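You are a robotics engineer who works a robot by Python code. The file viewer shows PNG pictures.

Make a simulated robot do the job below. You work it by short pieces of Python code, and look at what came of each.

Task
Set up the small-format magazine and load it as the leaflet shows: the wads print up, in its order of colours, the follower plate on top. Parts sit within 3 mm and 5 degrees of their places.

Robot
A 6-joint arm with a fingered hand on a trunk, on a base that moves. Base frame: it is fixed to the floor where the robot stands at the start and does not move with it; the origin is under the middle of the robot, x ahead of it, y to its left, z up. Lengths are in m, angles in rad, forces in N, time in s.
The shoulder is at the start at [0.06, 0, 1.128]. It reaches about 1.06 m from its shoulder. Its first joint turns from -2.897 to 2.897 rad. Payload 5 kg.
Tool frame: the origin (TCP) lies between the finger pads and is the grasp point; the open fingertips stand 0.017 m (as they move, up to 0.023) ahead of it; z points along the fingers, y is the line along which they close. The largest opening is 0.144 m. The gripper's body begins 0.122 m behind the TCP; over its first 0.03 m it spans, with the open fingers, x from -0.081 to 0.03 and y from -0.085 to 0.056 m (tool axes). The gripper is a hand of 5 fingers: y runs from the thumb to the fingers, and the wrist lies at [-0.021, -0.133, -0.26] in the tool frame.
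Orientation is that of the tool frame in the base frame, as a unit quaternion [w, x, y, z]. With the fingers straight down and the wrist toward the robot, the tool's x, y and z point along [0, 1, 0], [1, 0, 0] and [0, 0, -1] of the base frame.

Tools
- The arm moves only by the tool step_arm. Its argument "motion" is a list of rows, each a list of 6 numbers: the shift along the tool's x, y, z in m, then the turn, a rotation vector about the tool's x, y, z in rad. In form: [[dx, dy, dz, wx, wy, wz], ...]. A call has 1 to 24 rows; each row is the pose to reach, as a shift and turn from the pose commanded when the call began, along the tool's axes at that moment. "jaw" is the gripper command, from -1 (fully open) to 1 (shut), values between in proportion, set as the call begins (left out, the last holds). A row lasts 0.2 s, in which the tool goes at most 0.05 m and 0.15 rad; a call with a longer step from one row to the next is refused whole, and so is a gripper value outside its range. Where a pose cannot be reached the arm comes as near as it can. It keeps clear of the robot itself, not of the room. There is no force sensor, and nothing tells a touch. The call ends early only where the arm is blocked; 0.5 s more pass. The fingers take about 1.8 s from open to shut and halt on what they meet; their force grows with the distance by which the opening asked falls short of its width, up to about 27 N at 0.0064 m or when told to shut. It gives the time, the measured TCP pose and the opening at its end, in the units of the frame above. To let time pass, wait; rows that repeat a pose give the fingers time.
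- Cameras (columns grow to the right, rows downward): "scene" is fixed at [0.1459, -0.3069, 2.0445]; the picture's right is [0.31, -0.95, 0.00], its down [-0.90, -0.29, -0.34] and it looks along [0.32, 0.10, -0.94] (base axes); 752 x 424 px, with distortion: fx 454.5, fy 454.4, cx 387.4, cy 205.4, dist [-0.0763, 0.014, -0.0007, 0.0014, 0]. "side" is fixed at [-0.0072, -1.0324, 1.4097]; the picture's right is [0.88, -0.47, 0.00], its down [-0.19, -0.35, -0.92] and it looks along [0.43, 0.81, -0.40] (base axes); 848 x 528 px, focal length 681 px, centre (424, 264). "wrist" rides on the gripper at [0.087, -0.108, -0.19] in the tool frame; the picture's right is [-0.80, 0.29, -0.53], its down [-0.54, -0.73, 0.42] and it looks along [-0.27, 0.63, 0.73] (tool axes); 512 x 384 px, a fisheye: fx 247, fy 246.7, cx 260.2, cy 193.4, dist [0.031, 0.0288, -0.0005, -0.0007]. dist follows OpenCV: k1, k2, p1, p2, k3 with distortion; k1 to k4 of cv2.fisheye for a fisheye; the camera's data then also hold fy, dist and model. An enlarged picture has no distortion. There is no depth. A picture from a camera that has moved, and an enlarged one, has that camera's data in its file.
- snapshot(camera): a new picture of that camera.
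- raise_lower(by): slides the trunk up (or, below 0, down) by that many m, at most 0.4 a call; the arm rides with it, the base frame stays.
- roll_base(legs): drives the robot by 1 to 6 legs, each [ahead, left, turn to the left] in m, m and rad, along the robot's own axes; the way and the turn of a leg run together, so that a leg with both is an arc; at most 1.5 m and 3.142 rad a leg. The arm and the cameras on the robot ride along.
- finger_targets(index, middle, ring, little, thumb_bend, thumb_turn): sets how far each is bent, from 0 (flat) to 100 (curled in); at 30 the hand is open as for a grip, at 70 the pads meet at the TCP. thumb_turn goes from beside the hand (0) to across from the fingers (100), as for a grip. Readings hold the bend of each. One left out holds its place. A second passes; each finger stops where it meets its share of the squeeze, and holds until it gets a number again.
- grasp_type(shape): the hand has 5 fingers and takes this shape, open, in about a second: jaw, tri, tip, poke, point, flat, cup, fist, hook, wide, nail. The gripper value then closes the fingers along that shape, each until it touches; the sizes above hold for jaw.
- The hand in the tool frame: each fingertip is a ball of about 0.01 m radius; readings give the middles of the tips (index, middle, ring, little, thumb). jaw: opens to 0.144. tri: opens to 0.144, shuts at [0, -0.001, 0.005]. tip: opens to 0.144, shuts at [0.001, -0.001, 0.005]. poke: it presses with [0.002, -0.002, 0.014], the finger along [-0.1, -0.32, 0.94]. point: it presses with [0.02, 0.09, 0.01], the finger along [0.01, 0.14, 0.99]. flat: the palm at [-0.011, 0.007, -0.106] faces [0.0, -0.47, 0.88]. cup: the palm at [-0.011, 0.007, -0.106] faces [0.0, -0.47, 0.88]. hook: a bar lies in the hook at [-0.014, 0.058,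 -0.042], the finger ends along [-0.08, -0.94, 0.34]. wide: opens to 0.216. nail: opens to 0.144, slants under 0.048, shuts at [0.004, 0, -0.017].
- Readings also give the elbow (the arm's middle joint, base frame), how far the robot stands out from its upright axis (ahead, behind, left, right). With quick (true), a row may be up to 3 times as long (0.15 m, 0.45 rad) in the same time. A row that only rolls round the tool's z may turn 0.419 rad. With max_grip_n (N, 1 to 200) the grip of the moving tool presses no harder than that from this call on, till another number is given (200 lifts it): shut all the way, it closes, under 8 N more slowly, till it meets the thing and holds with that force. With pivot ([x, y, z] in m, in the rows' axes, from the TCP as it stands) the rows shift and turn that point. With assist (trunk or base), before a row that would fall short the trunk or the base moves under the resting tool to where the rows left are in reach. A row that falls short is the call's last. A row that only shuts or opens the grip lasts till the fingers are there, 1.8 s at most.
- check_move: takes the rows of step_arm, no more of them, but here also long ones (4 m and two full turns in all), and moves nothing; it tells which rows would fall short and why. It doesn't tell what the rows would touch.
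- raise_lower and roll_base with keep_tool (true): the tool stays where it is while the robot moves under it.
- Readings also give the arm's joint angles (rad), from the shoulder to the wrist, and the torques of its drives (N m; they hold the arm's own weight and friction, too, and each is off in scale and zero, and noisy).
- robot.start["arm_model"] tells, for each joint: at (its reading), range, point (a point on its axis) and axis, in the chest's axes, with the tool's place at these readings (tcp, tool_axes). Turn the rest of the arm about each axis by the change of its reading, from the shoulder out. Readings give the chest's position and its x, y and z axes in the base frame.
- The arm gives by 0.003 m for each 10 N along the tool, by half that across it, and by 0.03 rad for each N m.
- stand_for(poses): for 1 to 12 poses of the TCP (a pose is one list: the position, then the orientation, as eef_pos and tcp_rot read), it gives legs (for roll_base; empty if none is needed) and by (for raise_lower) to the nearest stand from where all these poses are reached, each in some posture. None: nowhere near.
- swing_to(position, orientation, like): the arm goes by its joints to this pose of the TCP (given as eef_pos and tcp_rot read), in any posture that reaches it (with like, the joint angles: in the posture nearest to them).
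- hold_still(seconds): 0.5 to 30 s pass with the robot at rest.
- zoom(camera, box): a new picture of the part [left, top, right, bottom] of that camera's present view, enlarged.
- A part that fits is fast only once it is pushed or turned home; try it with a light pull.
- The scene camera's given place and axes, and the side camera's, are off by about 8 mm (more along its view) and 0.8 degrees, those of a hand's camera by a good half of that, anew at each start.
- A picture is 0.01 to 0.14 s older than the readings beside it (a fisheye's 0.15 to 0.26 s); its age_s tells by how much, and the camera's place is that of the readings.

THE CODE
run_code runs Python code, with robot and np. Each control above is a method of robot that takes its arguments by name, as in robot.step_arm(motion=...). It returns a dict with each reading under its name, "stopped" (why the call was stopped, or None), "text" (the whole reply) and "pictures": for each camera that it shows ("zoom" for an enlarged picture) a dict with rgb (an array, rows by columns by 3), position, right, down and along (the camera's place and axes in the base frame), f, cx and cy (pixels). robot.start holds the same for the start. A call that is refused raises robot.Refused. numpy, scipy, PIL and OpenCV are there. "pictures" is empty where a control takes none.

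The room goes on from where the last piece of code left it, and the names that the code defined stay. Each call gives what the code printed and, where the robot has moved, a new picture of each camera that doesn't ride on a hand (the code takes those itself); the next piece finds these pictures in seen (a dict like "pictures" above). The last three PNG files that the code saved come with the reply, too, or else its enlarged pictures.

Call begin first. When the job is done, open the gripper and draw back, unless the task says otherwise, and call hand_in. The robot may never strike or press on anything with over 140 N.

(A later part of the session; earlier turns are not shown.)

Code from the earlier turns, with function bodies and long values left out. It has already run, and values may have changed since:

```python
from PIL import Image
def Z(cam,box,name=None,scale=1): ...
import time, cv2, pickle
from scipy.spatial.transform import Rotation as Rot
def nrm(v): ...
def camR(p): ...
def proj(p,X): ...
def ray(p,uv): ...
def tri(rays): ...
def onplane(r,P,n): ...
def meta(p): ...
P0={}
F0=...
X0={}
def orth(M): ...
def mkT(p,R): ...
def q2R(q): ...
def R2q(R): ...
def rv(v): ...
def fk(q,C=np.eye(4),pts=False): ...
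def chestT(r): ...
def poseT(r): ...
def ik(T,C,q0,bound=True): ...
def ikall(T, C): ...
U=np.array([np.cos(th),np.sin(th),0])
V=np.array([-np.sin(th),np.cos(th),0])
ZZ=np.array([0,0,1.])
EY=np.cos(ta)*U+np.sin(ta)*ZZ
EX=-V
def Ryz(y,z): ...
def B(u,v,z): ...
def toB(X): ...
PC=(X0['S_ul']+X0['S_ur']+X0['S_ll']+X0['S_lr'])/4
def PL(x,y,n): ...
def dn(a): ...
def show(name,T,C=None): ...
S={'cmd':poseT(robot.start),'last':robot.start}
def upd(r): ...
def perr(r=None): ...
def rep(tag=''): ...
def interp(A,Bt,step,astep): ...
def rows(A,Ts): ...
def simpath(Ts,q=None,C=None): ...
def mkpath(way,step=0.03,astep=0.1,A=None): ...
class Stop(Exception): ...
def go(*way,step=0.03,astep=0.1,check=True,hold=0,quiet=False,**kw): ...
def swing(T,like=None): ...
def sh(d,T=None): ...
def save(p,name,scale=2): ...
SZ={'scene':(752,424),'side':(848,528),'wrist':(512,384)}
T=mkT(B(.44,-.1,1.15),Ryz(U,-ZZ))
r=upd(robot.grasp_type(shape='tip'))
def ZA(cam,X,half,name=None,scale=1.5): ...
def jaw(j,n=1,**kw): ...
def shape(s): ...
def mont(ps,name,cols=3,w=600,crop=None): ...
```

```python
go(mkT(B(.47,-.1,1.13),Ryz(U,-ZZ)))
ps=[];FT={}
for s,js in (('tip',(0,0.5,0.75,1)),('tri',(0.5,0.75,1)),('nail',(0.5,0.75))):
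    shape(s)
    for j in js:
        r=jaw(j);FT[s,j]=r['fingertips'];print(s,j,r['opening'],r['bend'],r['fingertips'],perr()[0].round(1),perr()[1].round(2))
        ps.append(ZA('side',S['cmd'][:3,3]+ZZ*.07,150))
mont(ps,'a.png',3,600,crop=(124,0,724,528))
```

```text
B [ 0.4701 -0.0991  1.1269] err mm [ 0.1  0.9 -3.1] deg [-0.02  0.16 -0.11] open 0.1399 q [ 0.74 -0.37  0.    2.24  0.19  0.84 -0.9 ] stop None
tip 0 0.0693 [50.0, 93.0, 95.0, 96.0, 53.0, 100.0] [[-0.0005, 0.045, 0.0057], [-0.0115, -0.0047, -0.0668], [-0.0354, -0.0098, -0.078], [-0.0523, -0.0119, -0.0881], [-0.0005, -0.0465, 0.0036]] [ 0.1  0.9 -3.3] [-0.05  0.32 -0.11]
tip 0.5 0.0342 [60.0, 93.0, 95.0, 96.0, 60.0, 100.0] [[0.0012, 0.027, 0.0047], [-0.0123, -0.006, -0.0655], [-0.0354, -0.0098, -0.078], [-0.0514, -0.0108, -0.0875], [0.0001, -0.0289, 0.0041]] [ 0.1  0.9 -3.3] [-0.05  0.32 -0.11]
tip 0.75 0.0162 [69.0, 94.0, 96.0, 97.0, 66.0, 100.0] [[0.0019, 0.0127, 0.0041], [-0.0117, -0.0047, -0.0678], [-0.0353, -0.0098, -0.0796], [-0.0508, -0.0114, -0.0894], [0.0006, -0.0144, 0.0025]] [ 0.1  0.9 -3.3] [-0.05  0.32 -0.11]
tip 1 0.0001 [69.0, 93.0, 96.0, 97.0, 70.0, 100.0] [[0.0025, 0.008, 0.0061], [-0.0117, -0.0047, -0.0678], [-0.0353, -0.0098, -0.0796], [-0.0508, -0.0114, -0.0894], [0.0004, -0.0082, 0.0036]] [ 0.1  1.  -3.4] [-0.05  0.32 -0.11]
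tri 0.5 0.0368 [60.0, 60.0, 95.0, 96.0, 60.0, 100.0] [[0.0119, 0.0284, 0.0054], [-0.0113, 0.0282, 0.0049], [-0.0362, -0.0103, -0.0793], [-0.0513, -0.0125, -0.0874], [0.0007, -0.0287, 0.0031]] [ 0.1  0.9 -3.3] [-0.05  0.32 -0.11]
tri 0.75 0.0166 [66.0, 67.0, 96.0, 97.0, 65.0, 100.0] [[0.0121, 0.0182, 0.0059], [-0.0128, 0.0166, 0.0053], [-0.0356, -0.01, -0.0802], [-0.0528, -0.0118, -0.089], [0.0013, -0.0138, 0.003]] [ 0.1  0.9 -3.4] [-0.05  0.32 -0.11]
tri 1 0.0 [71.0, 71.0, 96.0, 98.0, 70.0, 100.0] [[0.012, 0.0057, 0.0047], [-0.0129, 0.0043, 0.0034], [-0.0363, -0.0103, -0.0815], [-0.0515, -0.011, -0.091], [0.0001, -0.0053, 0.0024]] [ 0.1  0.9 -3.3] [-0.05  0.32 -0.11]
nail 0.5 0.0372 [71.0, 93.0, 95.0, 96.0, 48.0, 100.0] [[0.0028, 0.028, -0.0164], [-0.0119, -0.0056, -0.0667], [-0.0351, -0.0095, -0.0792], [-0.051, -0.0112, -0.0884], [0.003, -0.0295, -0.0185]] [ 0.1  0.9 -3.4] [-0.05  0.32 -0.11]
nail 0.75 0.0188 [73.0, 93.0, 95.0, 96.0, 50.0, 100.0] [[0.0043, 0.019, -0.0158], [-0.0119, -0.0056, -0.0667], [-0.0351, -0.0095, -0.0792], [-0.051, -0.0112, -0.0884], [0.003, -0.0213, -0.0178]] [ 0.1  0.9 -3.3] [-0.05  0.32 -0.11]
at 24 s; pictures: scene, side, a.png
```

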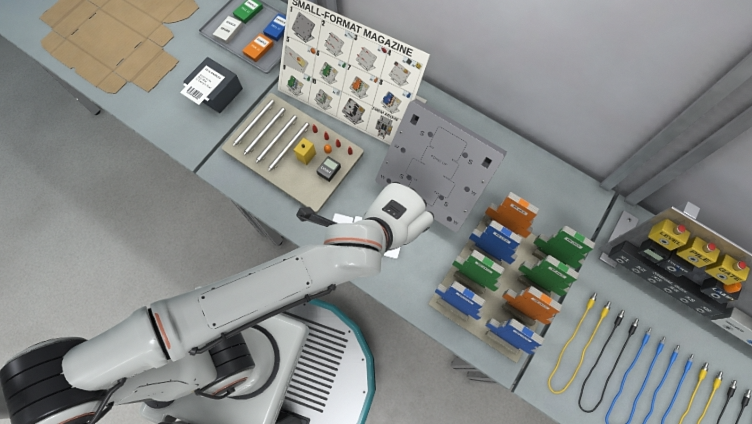

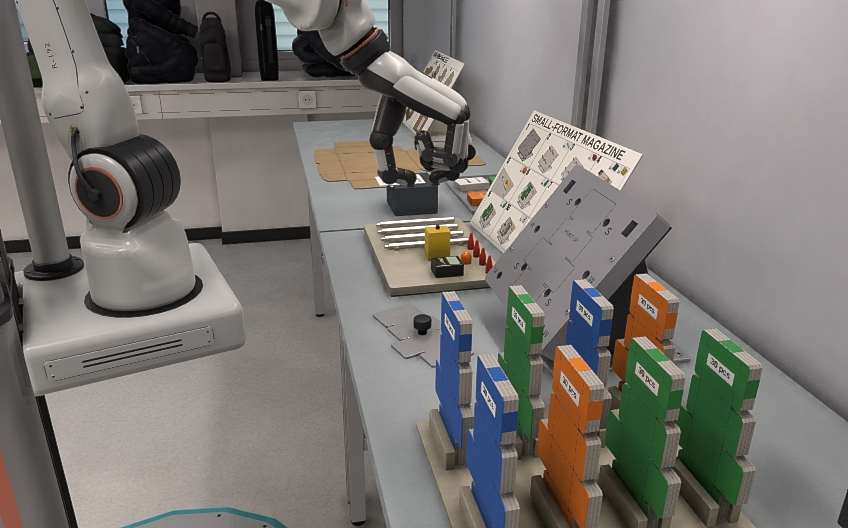

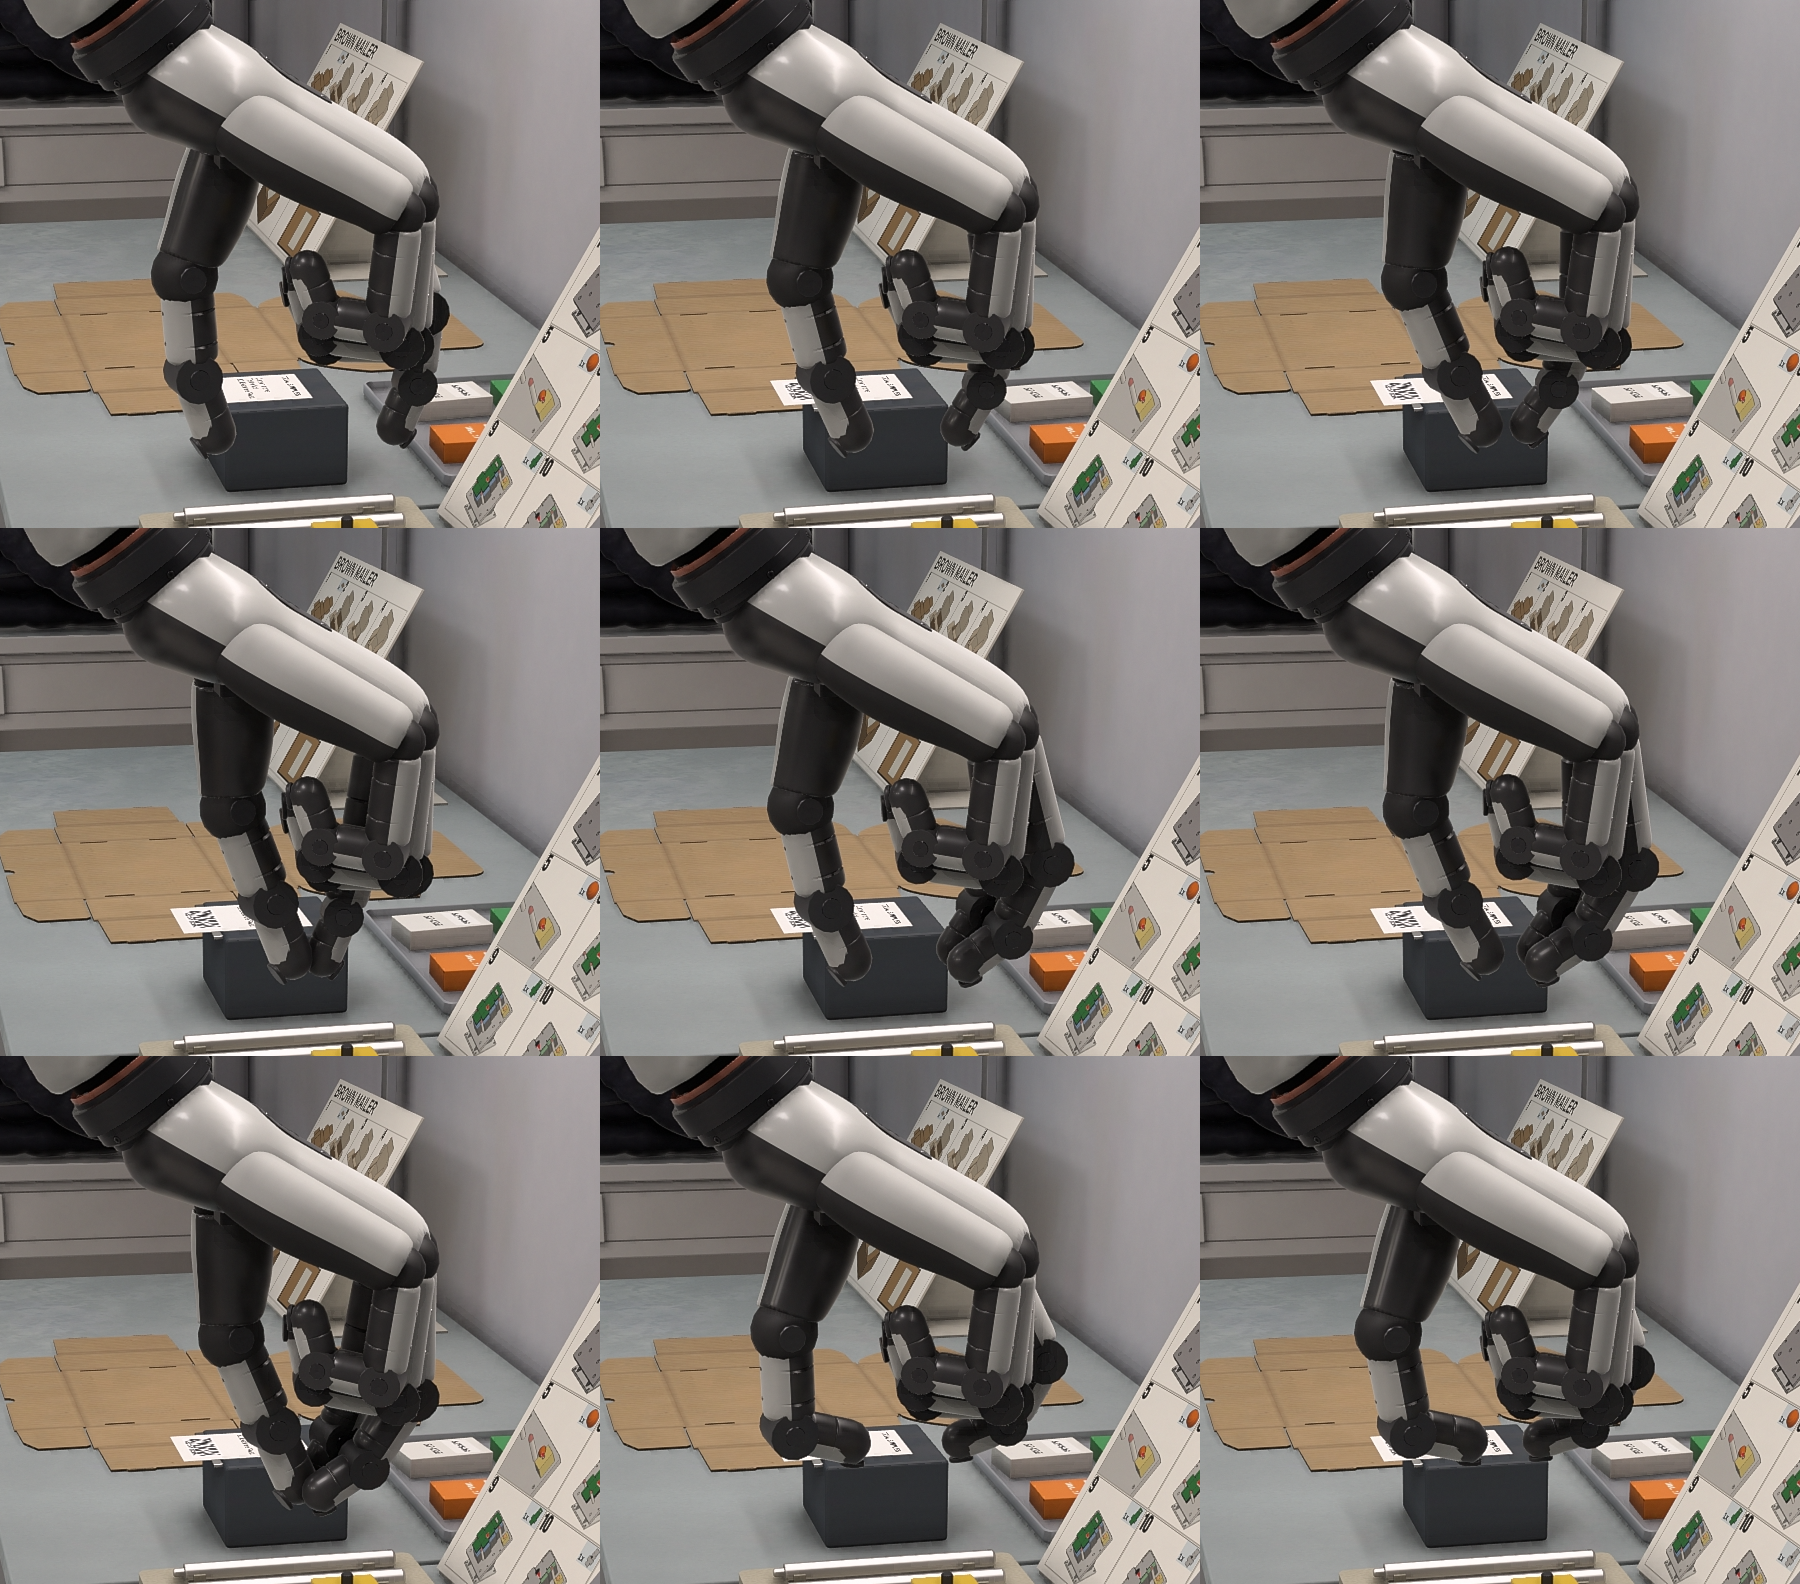

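```python
shape('tri');jaw(0.5)
def WS():
    r=robot.snapshot(camera='wrist');S['wr']=r['pictures']['wrist'];S['wrT']=poseT(r) if 'eef_pos' in r else poseT(S['last']);return S['wr']
r=robot.snapshot(camera='wrist');print(r.keys(),r['text'])
w=WS();save(w,'a.png');print(meta(w))
t=time.time();p=ZA('wrist',PC,80,'b.png');print(meta(p),p['rgb'].shape,time.time()-t)
p=ZA('wrist',X0['ypin'],43,'c.png');print(meta(p))
T=poseT(S['last']);print(T[:3,:3].T@(w['position']-T[:3,3]),T[:3,:3].T@camR(w))
```

```text
dict_keys(['stopped', 'text', 'taken', 'pictures']) taken
{'position': array([ 0.3461, -0.1146,  1.3174]), 'right': array([ 0.0458, -0.8448,  0.5332]), 'down': array([-0.8529, -0.3109, -0.4193]), 'along': array([ 0.5199, -0.4356, -0.7348]), 'f': 247.0, 'cx': 260.2, 'cy': 193.4, 'fy': 246.7, 'dist': array([ 0.031 ,  0.0288, -0.0005, -0.0007]), 'model': 'fisheye', 'age_s': 0.228}
{'position': array([ 0.3461, -0.1146,  1.3174]), 'right': array([ 0.0458, -0.8448,  0.5332]), 'down': array([-0.8529, -0.3109, -0.4193]), 'along': array([ 0.5199, -0.4356, -0.7348]), 'f': 728.4, 'cx': 273.5, 'cy': 381.1, 'age_s': 0.228} (512, 512, 3) 2.2967262268066406
{'position': array([ 0.3461, -0.1146,  1.3174]), 'right': array([ 0.0458, -0.8448,  0.5332]), 'down': array([-0.8529, -0.3109, -0.4193]), 'along': array([ 0.5199, -0.4356, -0.7348]), 'f': 668.4, 'cx': 1016.8, 'cy': 555.8, 'age_s': 0.228}
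[ 0.0874 -0.1071 -0.1902] [[-0.7962 -0.5431 -0.2667]
 [ 0.2842 -0.7249  0.6275]
 [-0.5341  0.4238  0.7315]]
at 27 s; pictures: scene, side, a.png, b.png, c.png
```

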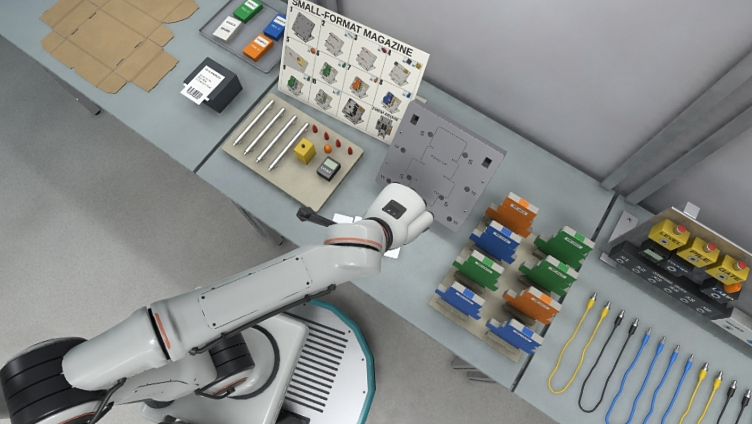

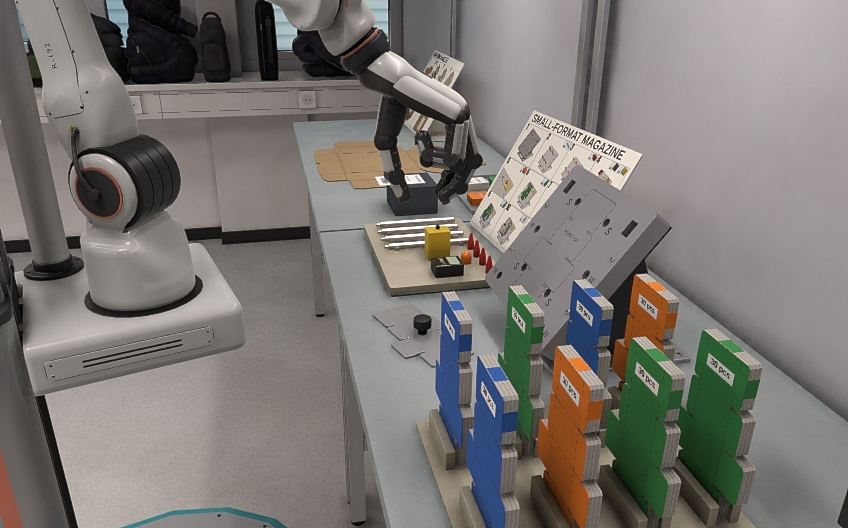

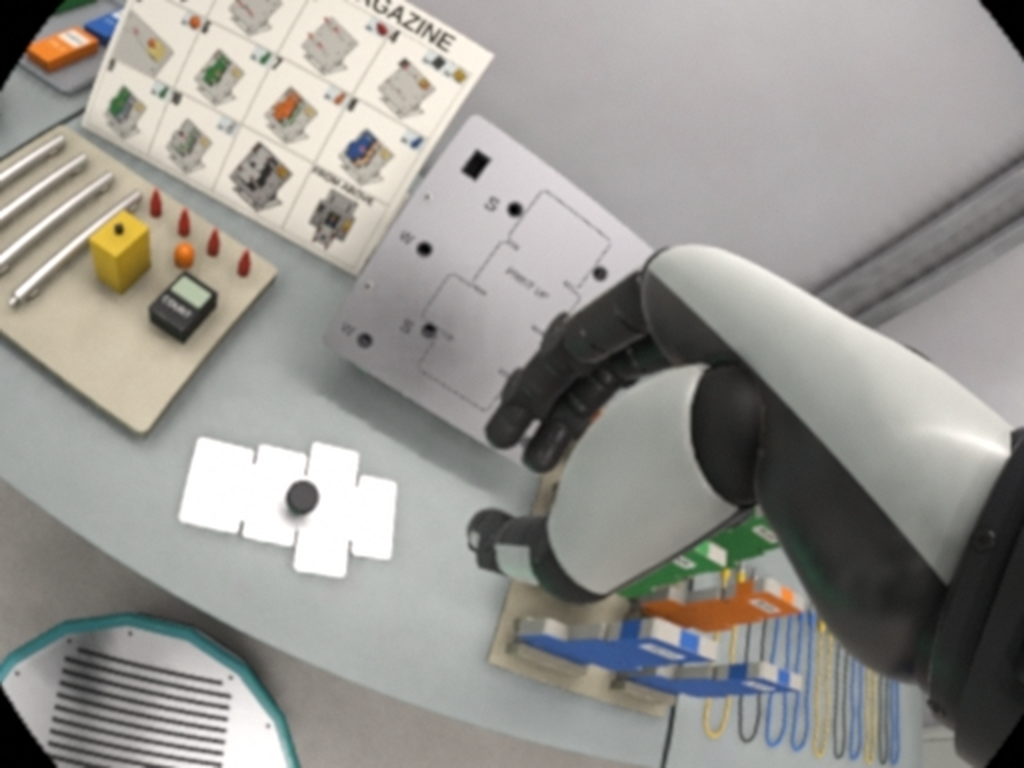

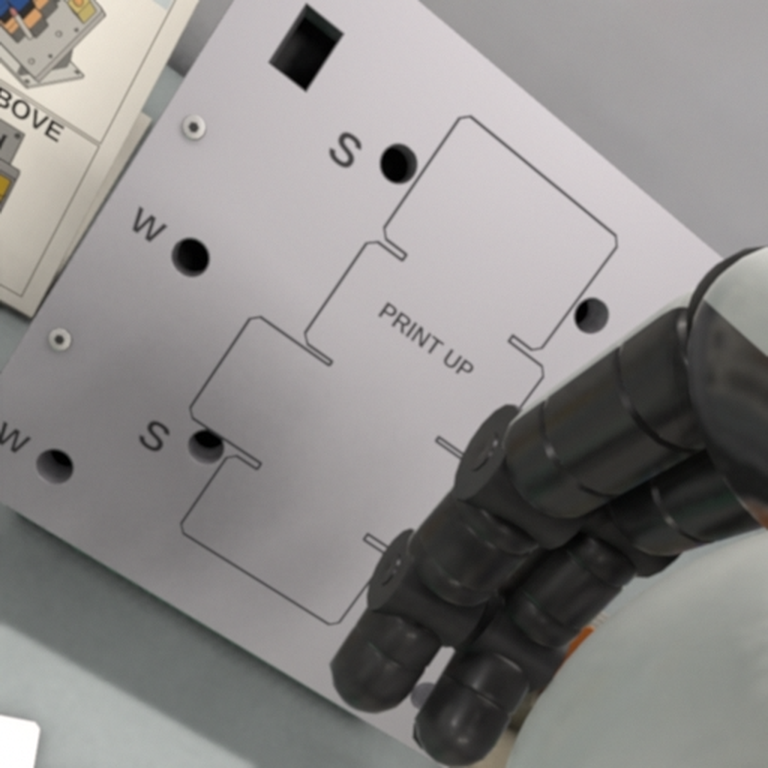

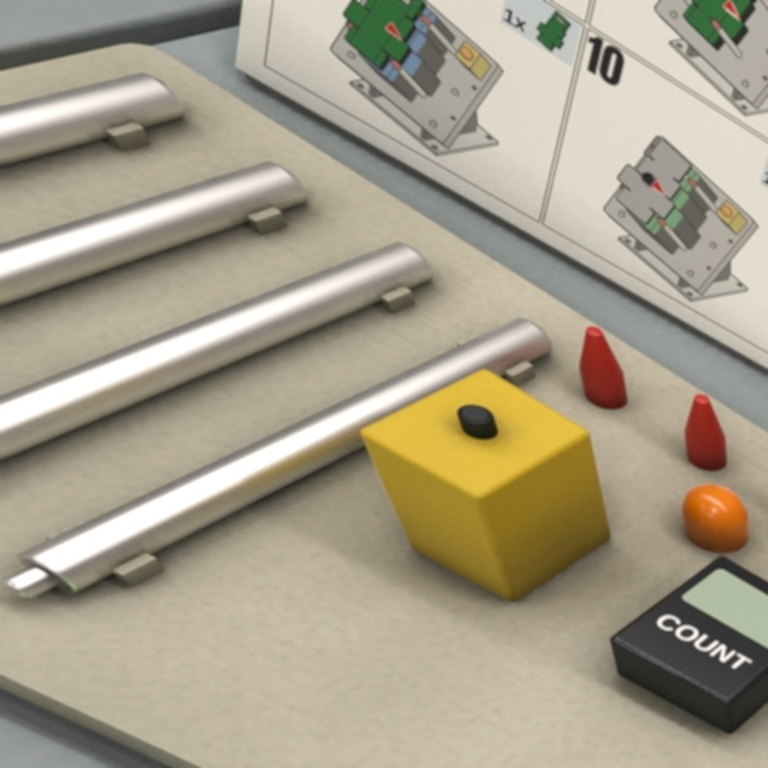

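```python
def yaw(a): return rv(ZZ*np.radians(a))
tour=[mkT(B(.55,-.20,1.17),Ryz(U,dn(0))),
      mkT(B(.60,-.05,1.12),Ryz(U,dn(15))),
      mkT(B(.60,.12,1.05),yaw(25)@Ryz(U,dn(10))),
      mkT(B(.60,.25,1.02),Ryz(U,dn(0))),
      mkT(B(.58,.30,1.02),yaw(-45)@Ryz(U,dn(0))),
      mkT(B(.58,.30,1.02),Ryz(-V,dn(30))),
      mkT(B(.55,.05,1.10),Ryz(-V,dn(30))),
      mkT(B(.55,-.08,1.15),Ryz(-V,dn(5))),
      mkT(B(.55,-.25,1.17),yaw(-45)@Ryz(U,dn(0))),
      mkT(B(.50,-.35,1.14),Ryz(U,dn(0))),
      mkT(B(.55,-.25,1.17),yaw(40)@Ryz(U,dn(0))),
      mkT(B(.52,-.05,1.08),yaw(60)@Ryz(U,dn(0)))]
A=S['cmd'];q=S['last']['joint angles']
for T in tour:
    ok,i,q,e,o=simpath(mkpath([T],A=A),q);A=T;print(ok,i,q.round(2),np.round(np.abs(np.diff(np.array(o),axis=0)).max(),2) if len(o)>1 else '')
```

```text
True 5 [ 0.88 -0.05  0.    1.84  0.2   0.99 -1.08] 0.09
True 6 [ 0.54 -0.19  0.    2.22  0.65  0.35 -0.96] 0.12
True 7 [ 0.27 -0.03  0.    2.2   0.9   0.41 -1.38] 0.07
True 5 [-0.19  0.15  0.    1.99 -0.77  0.57  0.81] 0.67
True 8 [-0.43  0.38  0.    1.68 -1.1   1.35  1.46] 0.12
True 10 [-0.55  0.46  0.    1.69 -1.28  1.6   2.45] 0.11
True 9 [-0.16 -0.1   0.    2.18 -1.29  1.33  2.27] 0.07
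True 5 [ 0.21  0.01  0.    1.83 -1.14  1.59  1.38] 0.18
True 8 [ 0.75 -0.06  0.    1.85 -0.51  0.87  0.25] 0.22
True 8 [ 1.19  0.15  0.    1.69  0.31  1.13 -1.48] 0.25
True 7 [ 1.03  0.28  0.    1.45  0.17  1.64 -2.05] 0.09
True 8 [ 0.73  0.08  0.    1.92  0.31  1.4  -2.18] 0.07
at 27 s; pictures: none, as the robot has not moved
```

```python
LEAF=lambda v,s: B(.715+.185*s,v,.84+.265*s)
targets={'plate':PC,'leafR':LEAF(.19,.5),'leafL':LEAF(.39,.5),'tray':B(.6,.22,.88),'rods':B(.56,.40,.865),'fol':X0['knob'],'wadL':B(.59,-.31,1.03),'wadR':B(.59,-.46,1.03)}
CAL=[]
def occl(uv):
    x,y=uv; return (x>245 and y>125+max(0,(330-x))*1.0 and y>(x-330)*0.5+110 and y<300+max(0,x-330)*.3) 
def wshot(tg,size=0.14):
    w=WS();pics={}
    for k,X in tg.items():
        uv=proj(w,X)[0];d=np.linalg.norm(X-w['position'])
        if not(40<uv[0]<472 and 25<uv[1]<360) or (occl(uv) and k!='plate'): continue
        h=int(np.clip(247*(size if k!='plate' else .15)/d,43,100))
        x0=int(np.clip(uv[0]-h,0,512-2*h));y0=int(np.clip(uv[1]-h,0,384-2*h))
        try: pics[k]=Z('wrist',[x0,y0,x0+2*h,y0+2*h])
        except robot.Refused as e: print(k,e)
    return dict(w=w,pics=pics,T=poseT(S['last']),cmd=S['cmd'].copy(),q=np.array(S['last']['joint angles']),C=chestT(S['last']))
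CAL.append(wshot(targets))
for T in tour[:6]:
    go(T,hold=2);CAL.append(wshot(targets));print(list(CAL[-1]['pics']))
mont([c['w'] for c in CAL[1:]],'a.png',3,512)
```

```text
B [ 0.5515 -0.1975  1.1671] err mm [ 1.5  2.5 -2.9] deg [ 0.11  0.34 -0.18] open 0.0365 q [ 0.87 -0.04  0.    1.84  0.19  0.98 -1.06] stop None
['plate', 'leafR', 'leafL', 'fol', 'wadR']
 B [ 0.602  -0.0476  1.1151] err mm [ 2.   2.4 -4.9] deg [0.1  0.14 0.08] open 0.0365 q [ 0.53 -0.18  0.    2.22  0.65  0.34 -0.96] stop None
['plate', 'leafR', 'leafL', 'wadL']
 B [0.6006 0.1203 1.0463] err mm [ 0.6  0.3 -3.7] deg [ 0.08  0.46 -0.03] open 0.0365 q [ 0.27 -0.02  0.    2.19  0.9   0.41 -1.37] stop None
['plate', 'leafR', 'leafL', 'tray', 'rods']
 B [0.6022 0.2511 1.0174] err mm [ 2.2  1.1 -2.6] deg [-0.07 -0.09 -0.11] open 0.0365 q [-0.19  0.17  0.    1.98 -0.78  0.56  0.83] stop None
['plate', 'leafL', 'tray', 'rods', 'wadL']
 B [0.5817 0.3012 1.0176] err mm [ 1.7  1.2 -2.4] deg [-0.47  0.12 -0.06] open 0.0365 q [-0.43  0.39  0.    1.68 -1.1   1.35  1.46] stop None
['plate', 'leafR', 'leafL', 'rods']
 B [0.5821 0.3016 1.0175] err mm [ 2.1  1.6 -2.5] deg [-0.2   0.35  0.21] open 0.0365 q [-0.55  0.47  0.    1.68 -1.28  1.6   2.44] stop None
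['plate', 'leafR', 'leafL', 'wadL', 'wadR']
at 41 s; pictures: scene, side, a.png
```

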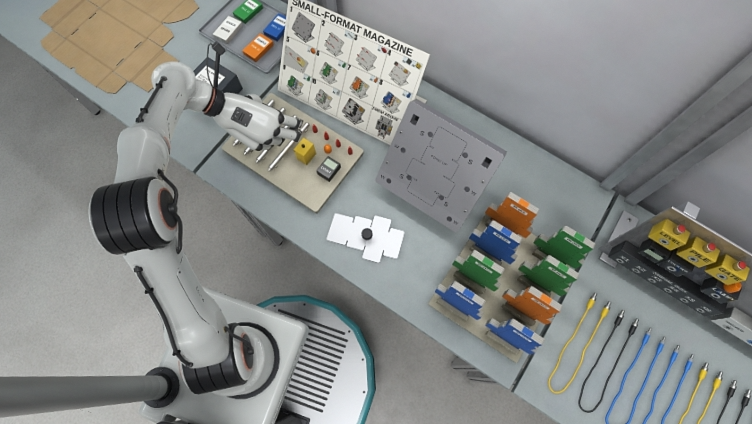

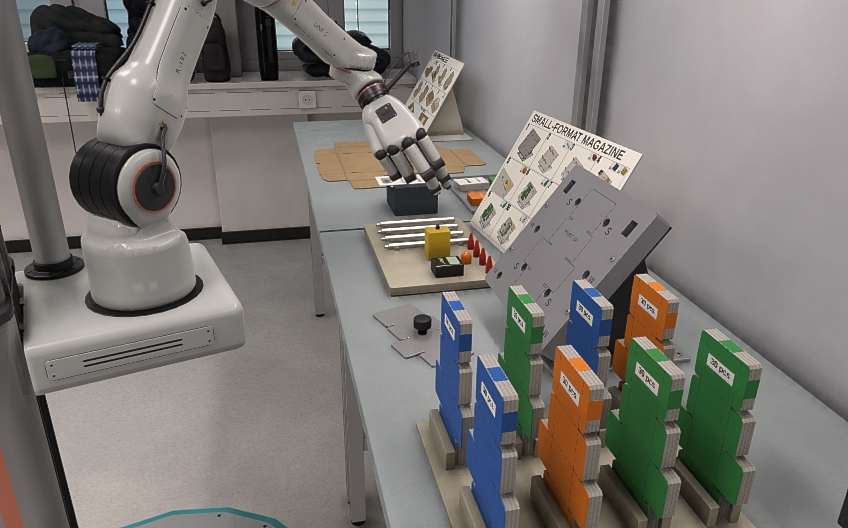

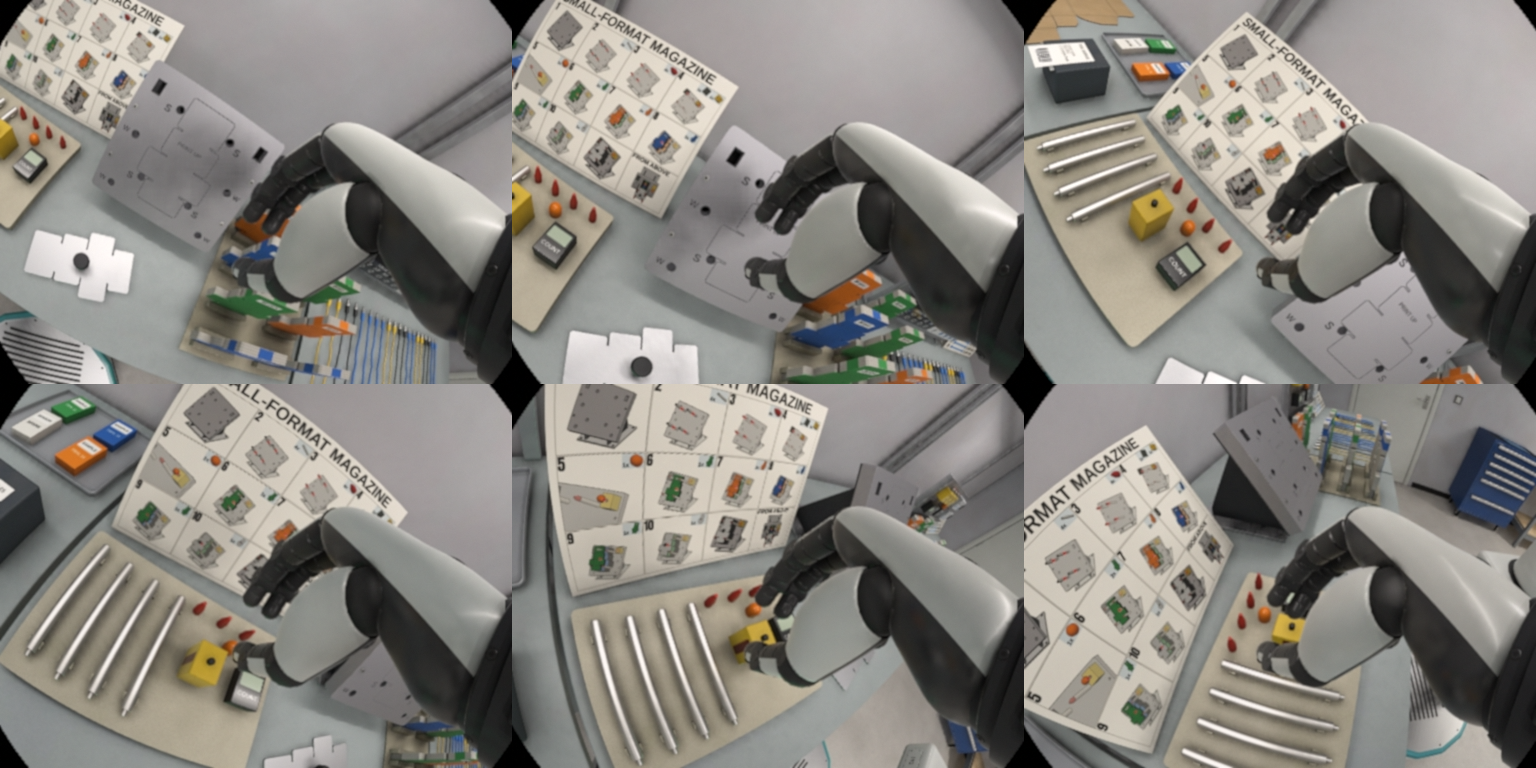

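```python
REF={'scene':[],'side':[]}
for X in [PL(0,.085,0),PL(0,-.0,0),PL(0,-.08,0),PL(-.07,.06,0),PL(.07,-.06,0),LEAF(.19,.25),LEAF(.19,.7),LEAF(.39,.35),LEAF(.36,.7),X0['knob'],B(.6,.22,.88),B(.5,-.31,1.03),B(.67,-.31,1.03),B(.5,-.46,1.03),B(.67,-.46,1.03)]:
    REF['scene'].append(ZA('scene',X,63))
for X in [PL(-.04,.06,0),PL(.06,.06,0),PL(-.05,-.05,0),LEAF(.39,.3),LEAF(.3,.8),X0['knob'],B(.6,.22,.88),B(.5,-.31,1.0),B(.67,-.31,1.0),B(.5,-.46,1.0),B(.67,-.46,1.0)]:
    REF['side'].append(ZA('side',X,71))
print([round(p['f']) for p in REF['scene']+REF['side']])
for T in tour[6:]:
    go(T,hold=2);CAL.append(wshot(targets));print(list(CAL[-1]['pics']))
mont([c['w'] for c in CAL[7:]],'a.png',3,512)
```

```text
[2661, 2678, 2681, 2664, 2678, 2654, 2625, 2593, 2574, 2678, 2661, 2641, 2658, 2577, 2609, 4067, 4067, 4067, 4067, 4067, 4067, 4067, 4067, 4067, 4067, 4067]
 B [0.5524 0.0517 1.0988] err mm [ 2.4  1.7 -1.2] deg [-0.07  0.12 -0.12] open 0.0365 q [-0.16 -0.09  0.    2.18 -1.29  1.33  2.27] stop None
['plate', 'leafR', 'wadL', 'wadR']
 B [ 0.5528 -0.0792  1.1482] err mm [ 2.8  0.8 -1.8] deg [0.25 0.06 0.12] open 0.0365 q [ 0.21  0.02  0.    1.83 -1.14  1.58  1.39] stop None
['plate', 'fol', 'wadL', 'wadR']
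 B [ 0.5522 -0.2504  1.1669] err mm [ 2.2 -0.4 -3.1] deg [ 0.14  0.22 -0.2 ] open 0.0365 q [ 0.74 -0.06  0.    1.86 -0.52  0.87  0.26] stop None
['plate', 'fol', 'wadL']
 B [ 0.5025 -0.3498  1.1391] err mm [ 2.5  0.2 -0.9] deg [ 0.    0.   -0.11] open 0.0365 q [ 1.18  0.14  0.    1.7   0.31  1.12 -1.47] stop None
['plate', 'wadL']
 B [ 0.5518 -0.2496  1.1687] err mm [ 1.8  0.4 -1.3] deg [ 0.    0.   -0.03] open 0.0365 q [ 1.03  0.28  0.    1.45  0.17  1.62 -2.05] stop None
['plate', 'leafR', 'leafL', 'tray', 'rods', 'fol']
 B [ 0.521  -0.0511  1.0744] err mm [ 1.  -1.1 -5.6] deg [ 0.04  0.34 -0.11] open 0.0365 q [ 0.72  0.09  0.    1.92  0.31  1.39 -2.17] stop None
['plate', 'leafL', 'tray', 'rods', 'fol']
at 56 s; pictures: scene, side, a.png
```

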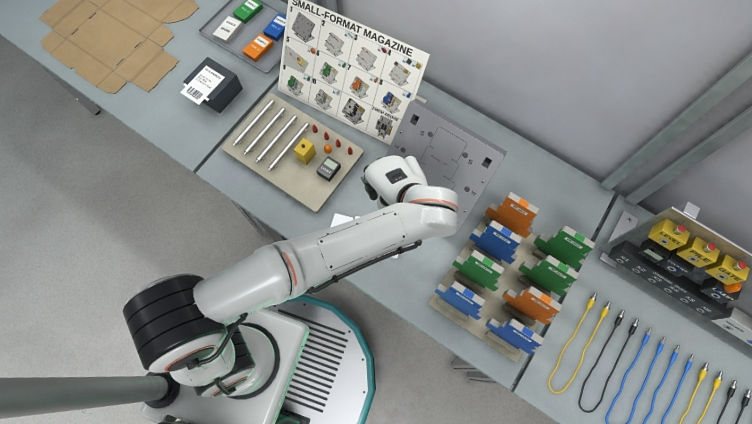

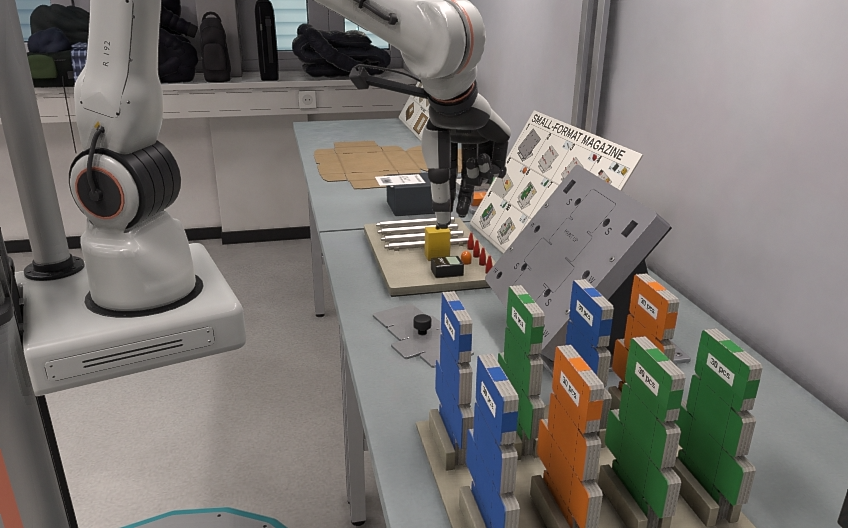

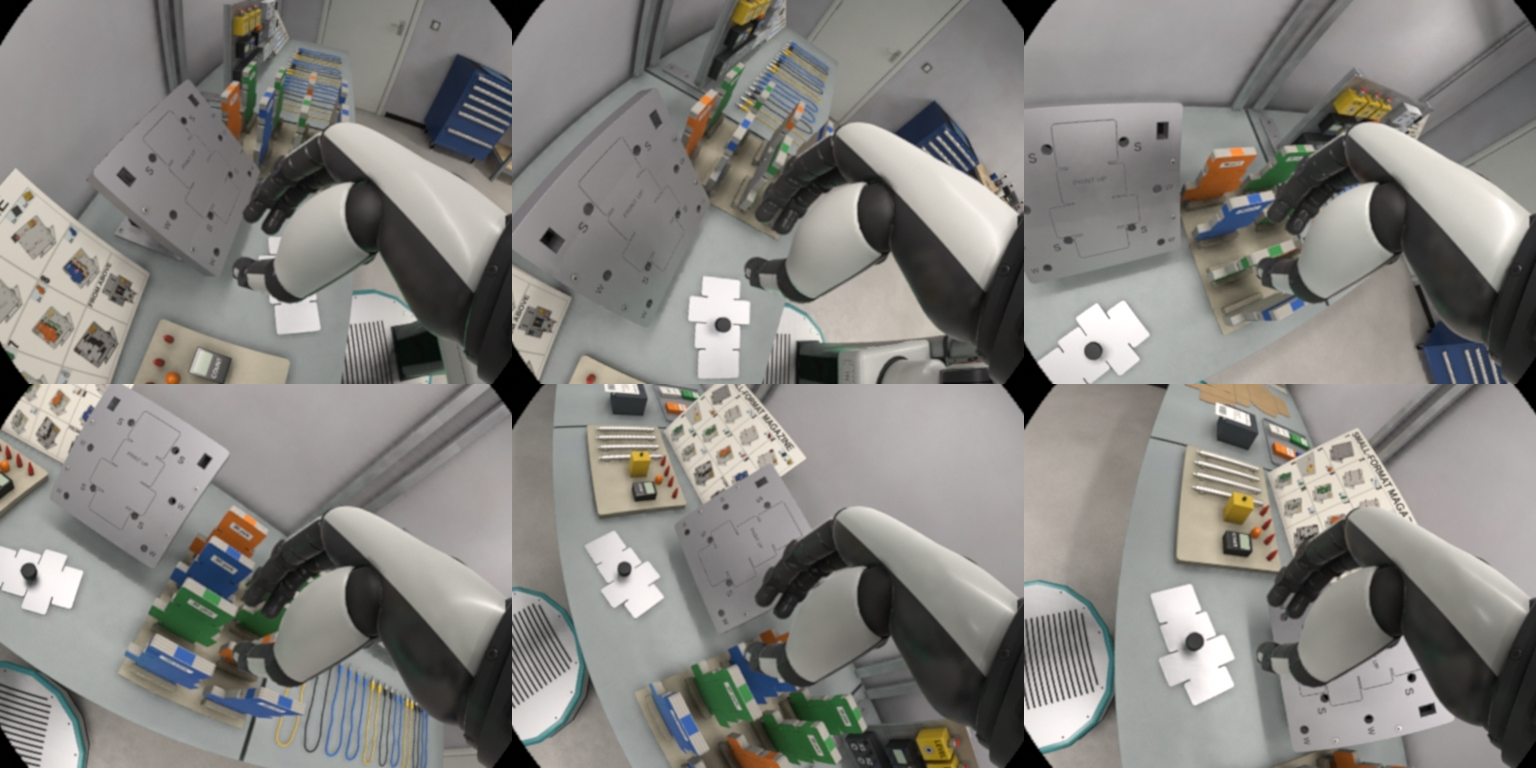

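```python
def rect(p,O,ex,ey,w,h,res,gray=True):
    nx=int(round(w/res))//2*2+1;ny=int(round(h/res))//2*2+1
    a=(np.arange(nx)-nx//2)*res;b=-(np.arange(ny)-ny//2)*res
    A,Bb=np.meshgrid(a,b);X=O+A.reshape(-1,1)*ex+Bb.reshape(-1,1)*ey
    uv=proj(p,X).reshape(ny,nx,2).astype(np.float32)-0.5
    front=((X-p['position'])@p['along']>0.01).reshape(ny,nx)
    im=p['rgb'].astype(np.float32)
    if gray: im=im.mean(2)
    out=cv2.remap(im,uv[...,0],uv[...,1],cv2.INTER_CUBIC,borderMode=cv2.BORDER_REPLICATE)
    H,W=im.shape[:2];m=(uv[...,0]>=0)&(uv[...,0]<=W-1)&(uv[...,1]>=0)&(uv[...,1]<=H-1)&front
    return out,m
def rimg(ps,O,ex,ey,w,h,res):
    acc=None
    for p in ps:
        o,m=rect(p,O,ex,ey,w,h,res,False)
        if acc is None: acc=np.zeros_like(o)
        acc[m]=o[m]
    return np.clip(acc,0,255).astype(np.uint8)
la=np.radians(55.4);LY=np.cos(la)*U+np.sin(la)*ZZ;LO=B(.8066,.288,.969)
ims=[rimg(REF['scene'],PC,EX,EY,.28,.28,.0004),rimg(REF['side'],PC,EX,EY,.28,.28,.0004),
     rimg(REF['scene'],LO,EX,LY,.44,.44,.00063),rimg(REF['side'],LO,EX,LY,.44,.44,.00063)]
mont(ims,'a.png',2,701)
```

```text
at 56 s; pictures: a.png
```

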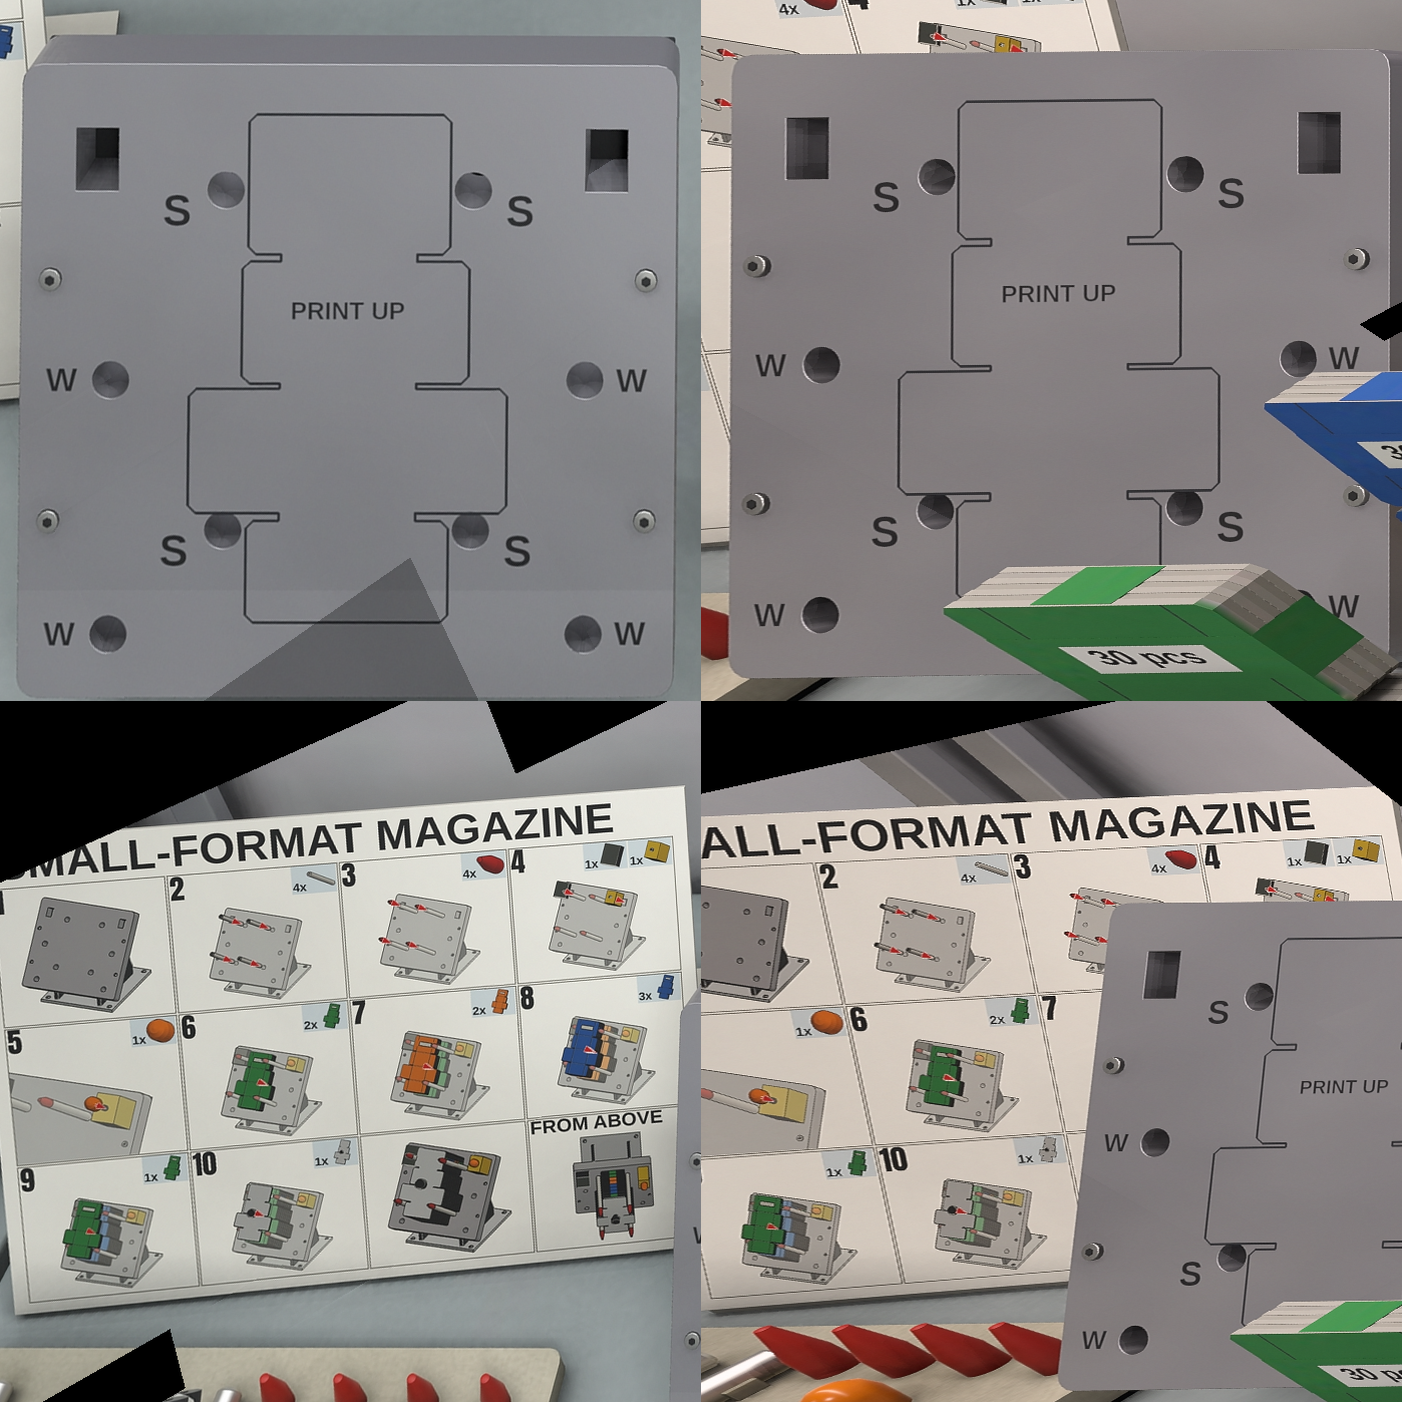

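```python
def r2X(px,O,ex,ey,res,n=699,W=701):
    return O+ex*((px[0]*n/W)-n/2)*res-ey*((px[1]*n/W)-n/2)*res
sc=robot.start['pictures']['scene'];si=robot.start['pictures']['side']
L=[]
for a,b in [((177,890),(829,877)),((188,1027),(859,1020)),((205,1164),(893,1163)),((349,877),(1023,867)),((518,863),(1212,856)),((358,1012),(1049,1010))]:
    Xa=r2X((a[0],a[1]-701),LO,EX,LY,.00063);Xb=r2X((b[0]-701,b[1]-701),LO,EX,LY,.00063)
    X,e=tri([(sc['position'],nrm(Xa-sc['position'])),(si['position'],nrm(Xb-si['position']))]);L.append(X)
L=np.array(L);LO2=L.mean(0);LN=np.linalg.svd(L-LO2)[2][2];LN*=np.sign(LN[2]);LX=nrm(np.cross(ZZ,LN));LY2=np.cross(LN,LX)
print(toB(LO2),toB(LN),toB(LX),(L-LO2)@LN)
LM={}
def addlm(name,X,ex,ey,w,h,src):
    # template from the picture in src that holds it best
    best=None
    for p in src:
        t,m=rect(p,X,ex,ey,w,h,RES)
        if m.all():
            uv=proj(p,X)[0];H,W=p['rgb'].shape[:2];d=min(uv[0],W-uv[0],uv[1],H-uv[1])
            if best is None or d>best[0]: best=(d,t)
    if best is None: print('no template',name);return
    LM[name]=dict(X=np.array(X),ex=ex,ey=ey,w=w,h=h,t=best[1])
RES=0.00025
for nm,(x,y,w,h) in dict(Sul=(176,210,.018,.018),Sur=(520,211,.018,.018),Sll=(173,550,.018,.018),Slr=(517,551,.018,.018),Wul=(61,380,.018,.016),Wur=(632,381,.018,.016),Wll=(58,634,.018,.016),Wlr=(630,634,.018,.016),
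     PRI=(318,311,.026,.014),UP=(385,311,.022,.014),c1=(256,121,.024,.024),c2=(445,121,.024,.024),s1=(262,259,.026,.02),s2=(440,259,.034,.02),s3=(260,386,.026,.02),s4=(443,386,.034,.02),
     c3=(194,395,.02,.02),c4=(501,395,.02,.02),c5=(251,616,.02,.02),c6=(442,616,.02,.02),s5=(268,517,.018,.016),s6=(427,517,.018,.016)).items():
    addlm('P_'+nm,r2X((x,y),PC,EX,EY,.0004,701),EX,EY,w,h,REF['scene'][:5])
for nm,(x,y) in dict(n2=(177,890),n6=(188,1027),n10=(205,1164),n3=(349,877),n4=(518,863),n7=(358,1012),n8=(527,998),fr=(560,1122),p2=(245,940),p3=(410,925),p4=(585,905),p6=(255,1075),p7=(420,1062),p8=(592,1050),p9=(90,1228),p10=(265,1212),p11=(425,1190),p12=(615,1190),p5=(100,1105),t1=(300,835),t2=(450,828),t3=(580,820),i5=(150,1033),i9=(165,1170),i10=(335,1155),i6=(325,1020)).items():
    Xa=r2X((x,y-701),LO,EX,LY,.00063);X=onplane((sc['position'],nrm(Xa-sc['position'])),LO2,LN)
    addlm('L_'+nm,X,LX,LY2,.03,.03,REF['scene'][5:9])
for nm,uv in dict(a=(541,485),b=(603,275),c=(729,540),d=(790,315),e=(921,595),f=(980,372),g=(415,205),h=(335,462),i=(1060,655),j=(1128,390),k=(872,695),l=(712,655)).items():
    addlm('F_'+nm,onplane(ray(P0['sc_fol'],np.array(uv)/2),[0,0,.8447],ZZ),EX,U,.018,.018,[REF['scene'][9]])
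addlm('C_txt',onplane(ray(P0['sc_tray'],np.array((950,533))/2),[0,0,.885],ZZ),EX,U,.036,.014,[REF['scene'][10]])
addlm('C_disp',onplane(ray(P0['sc_tray'],np.array((979,496))/2),[0,0,.885],ZZ),EX,U,.04,.026,[REF['scene'][10]])
for k in 'ABCDEFGH':
    X=onplane((sc['position'],nrm(X0['w'+k]-sc['position'])),X0['w'+k],ZZ)
    addlm('W_'+k,onplane(ray(P0['sc_wad'],np.array(F0['w'+k][1])/2),X0['w'+k],ZZ),EX,U,.036,.016,REF['scene'][11:])
def hp(a,s=1.0): return cv2.GaussianBlur(a,(0,0),s)-cv2.GaussianBlur(a,(0,0),12)
def match(p,lm,srch=0.012,X=None,minc=0.72):
    X=lm['X'] if X is None else X
    n=np.cross(lm['ex'],lm['ey']);d=p['position']-X
    if np.dot(nrm(d),n)<0.28: return None
    uv=proj(p,X)[0];H,W=p['rgb'].shape[:2]
    if not(0<uv[0]<W and 0<uv[1]<H) or (X-p['position'])@p['along']<0.02: return None
    im,m=rect(p,X,lm['ex'],lm['ey'],lm['w']+2*srch,lm['h']+2*srch,RES)
    s=max(1.2,0.9*np.linalg.norm(d)/p['f']/RES*0.6)
    t=hp(lm['t'],s);c=cv2.matchTemplate(hp(im,s),t,cv2.TM_CCOEFF_NORMED)
    cov=cv2.matchTemplate(m.astype(np.float32),np.ones_like(t),cv2.TM_CCORR)/t.size
    c[cov<0.97]=-1
    j,i=np.unravel_index(c.argmax(),c.shape)
    if c[j,i]<minc or i in(0,c.shape[1]-1) or j in (0,c.shape[0]-1) or c[j-1:j+2,i-1:i+2].min()<0: return None
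    di=0.5*(c[j,i-1]-c[j,i+1])/(c[j,i-1]-2*c[j,i]+c[j,i+1]);dj=0.5*(c[j-1,i]-c[j+1,i])/(c[j-1,i]-2*c[j,i]+c[j+1,i])
    Y=X+lm['ex']*(i+di-(c.shape[1]-1)/2)*RES-lm['ey']*(j+dj-(c.shape[0]-1)/2)*RES
    return Y,float(c[j,i])
def observe(ps,srch=0.012,names=None,minc=0.72):
    out={}
    for k,lm in LM.items():
        if names and not k.startswith(names): continue
        for p in ps:
            m=match(p,lm,srch,minc=minc)
            if m:
                d=nrm(camR(p).T@(m[0]-p['position']))
                if k not in out or m[1]>out[k][1]: out[k]=(d,m[1],p['f'],m[0]-lm['X'])
    return out
OB={'scene':observe(REF['scene'],.004),'side':observe(REF['side'],.014)}
for i,c in enumerate(CAL): OB[i]=observe(list(c['pics'].values()),.018)
for k,o in OB.items(): print(k,len(o),' '.join(sorted(set(x[0] for x in o))),np.round(1000*np.median([toB(v[3]) for v in o.values()],axis=0),1) if o else '')
```

```text
[0.8294 0.315  1.019 ] [-0.864  -0.0786  0.4974] [ 0.0906 -0.9959  0.    ] [-0.     -0.0001  0.0003  0.0002  0.0002 -0.0006]
scene 70 C F L P W [-0.  0.  0.]
side 47 C F L P W [ 3.8 -0.8  0.9]
0 45 C F L P [ 7.8 -3.1  7.4]
1 61 F L P W [ 7.  -3.2  6.6]
2 37 L P W [ 4.6 -0.6  7.7]
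3 37 C L P [ 7.4 -1.1  9. ]
4 25 C F L P [ 4.3 -6.   5.1]
5 30 L P [ 4.9 -9.   7.1]
6 41 L P [  6.5 -13.7   9. ]
7 39 C F L P [ 7.4 -6.7  9.5]
8 36 F P W [  8.8 -10.5   9.1]
9 36 F P W [ 8.  -4.9  8.8]
10 27 L P W [7.9 1.3 9.8]
11 55 C F L P [7.3 1.6 7.7]
12 37 C F L P [ 5.1 -0.1  2.1]
at 56 s; pictures: none, as the robot has not moved
```

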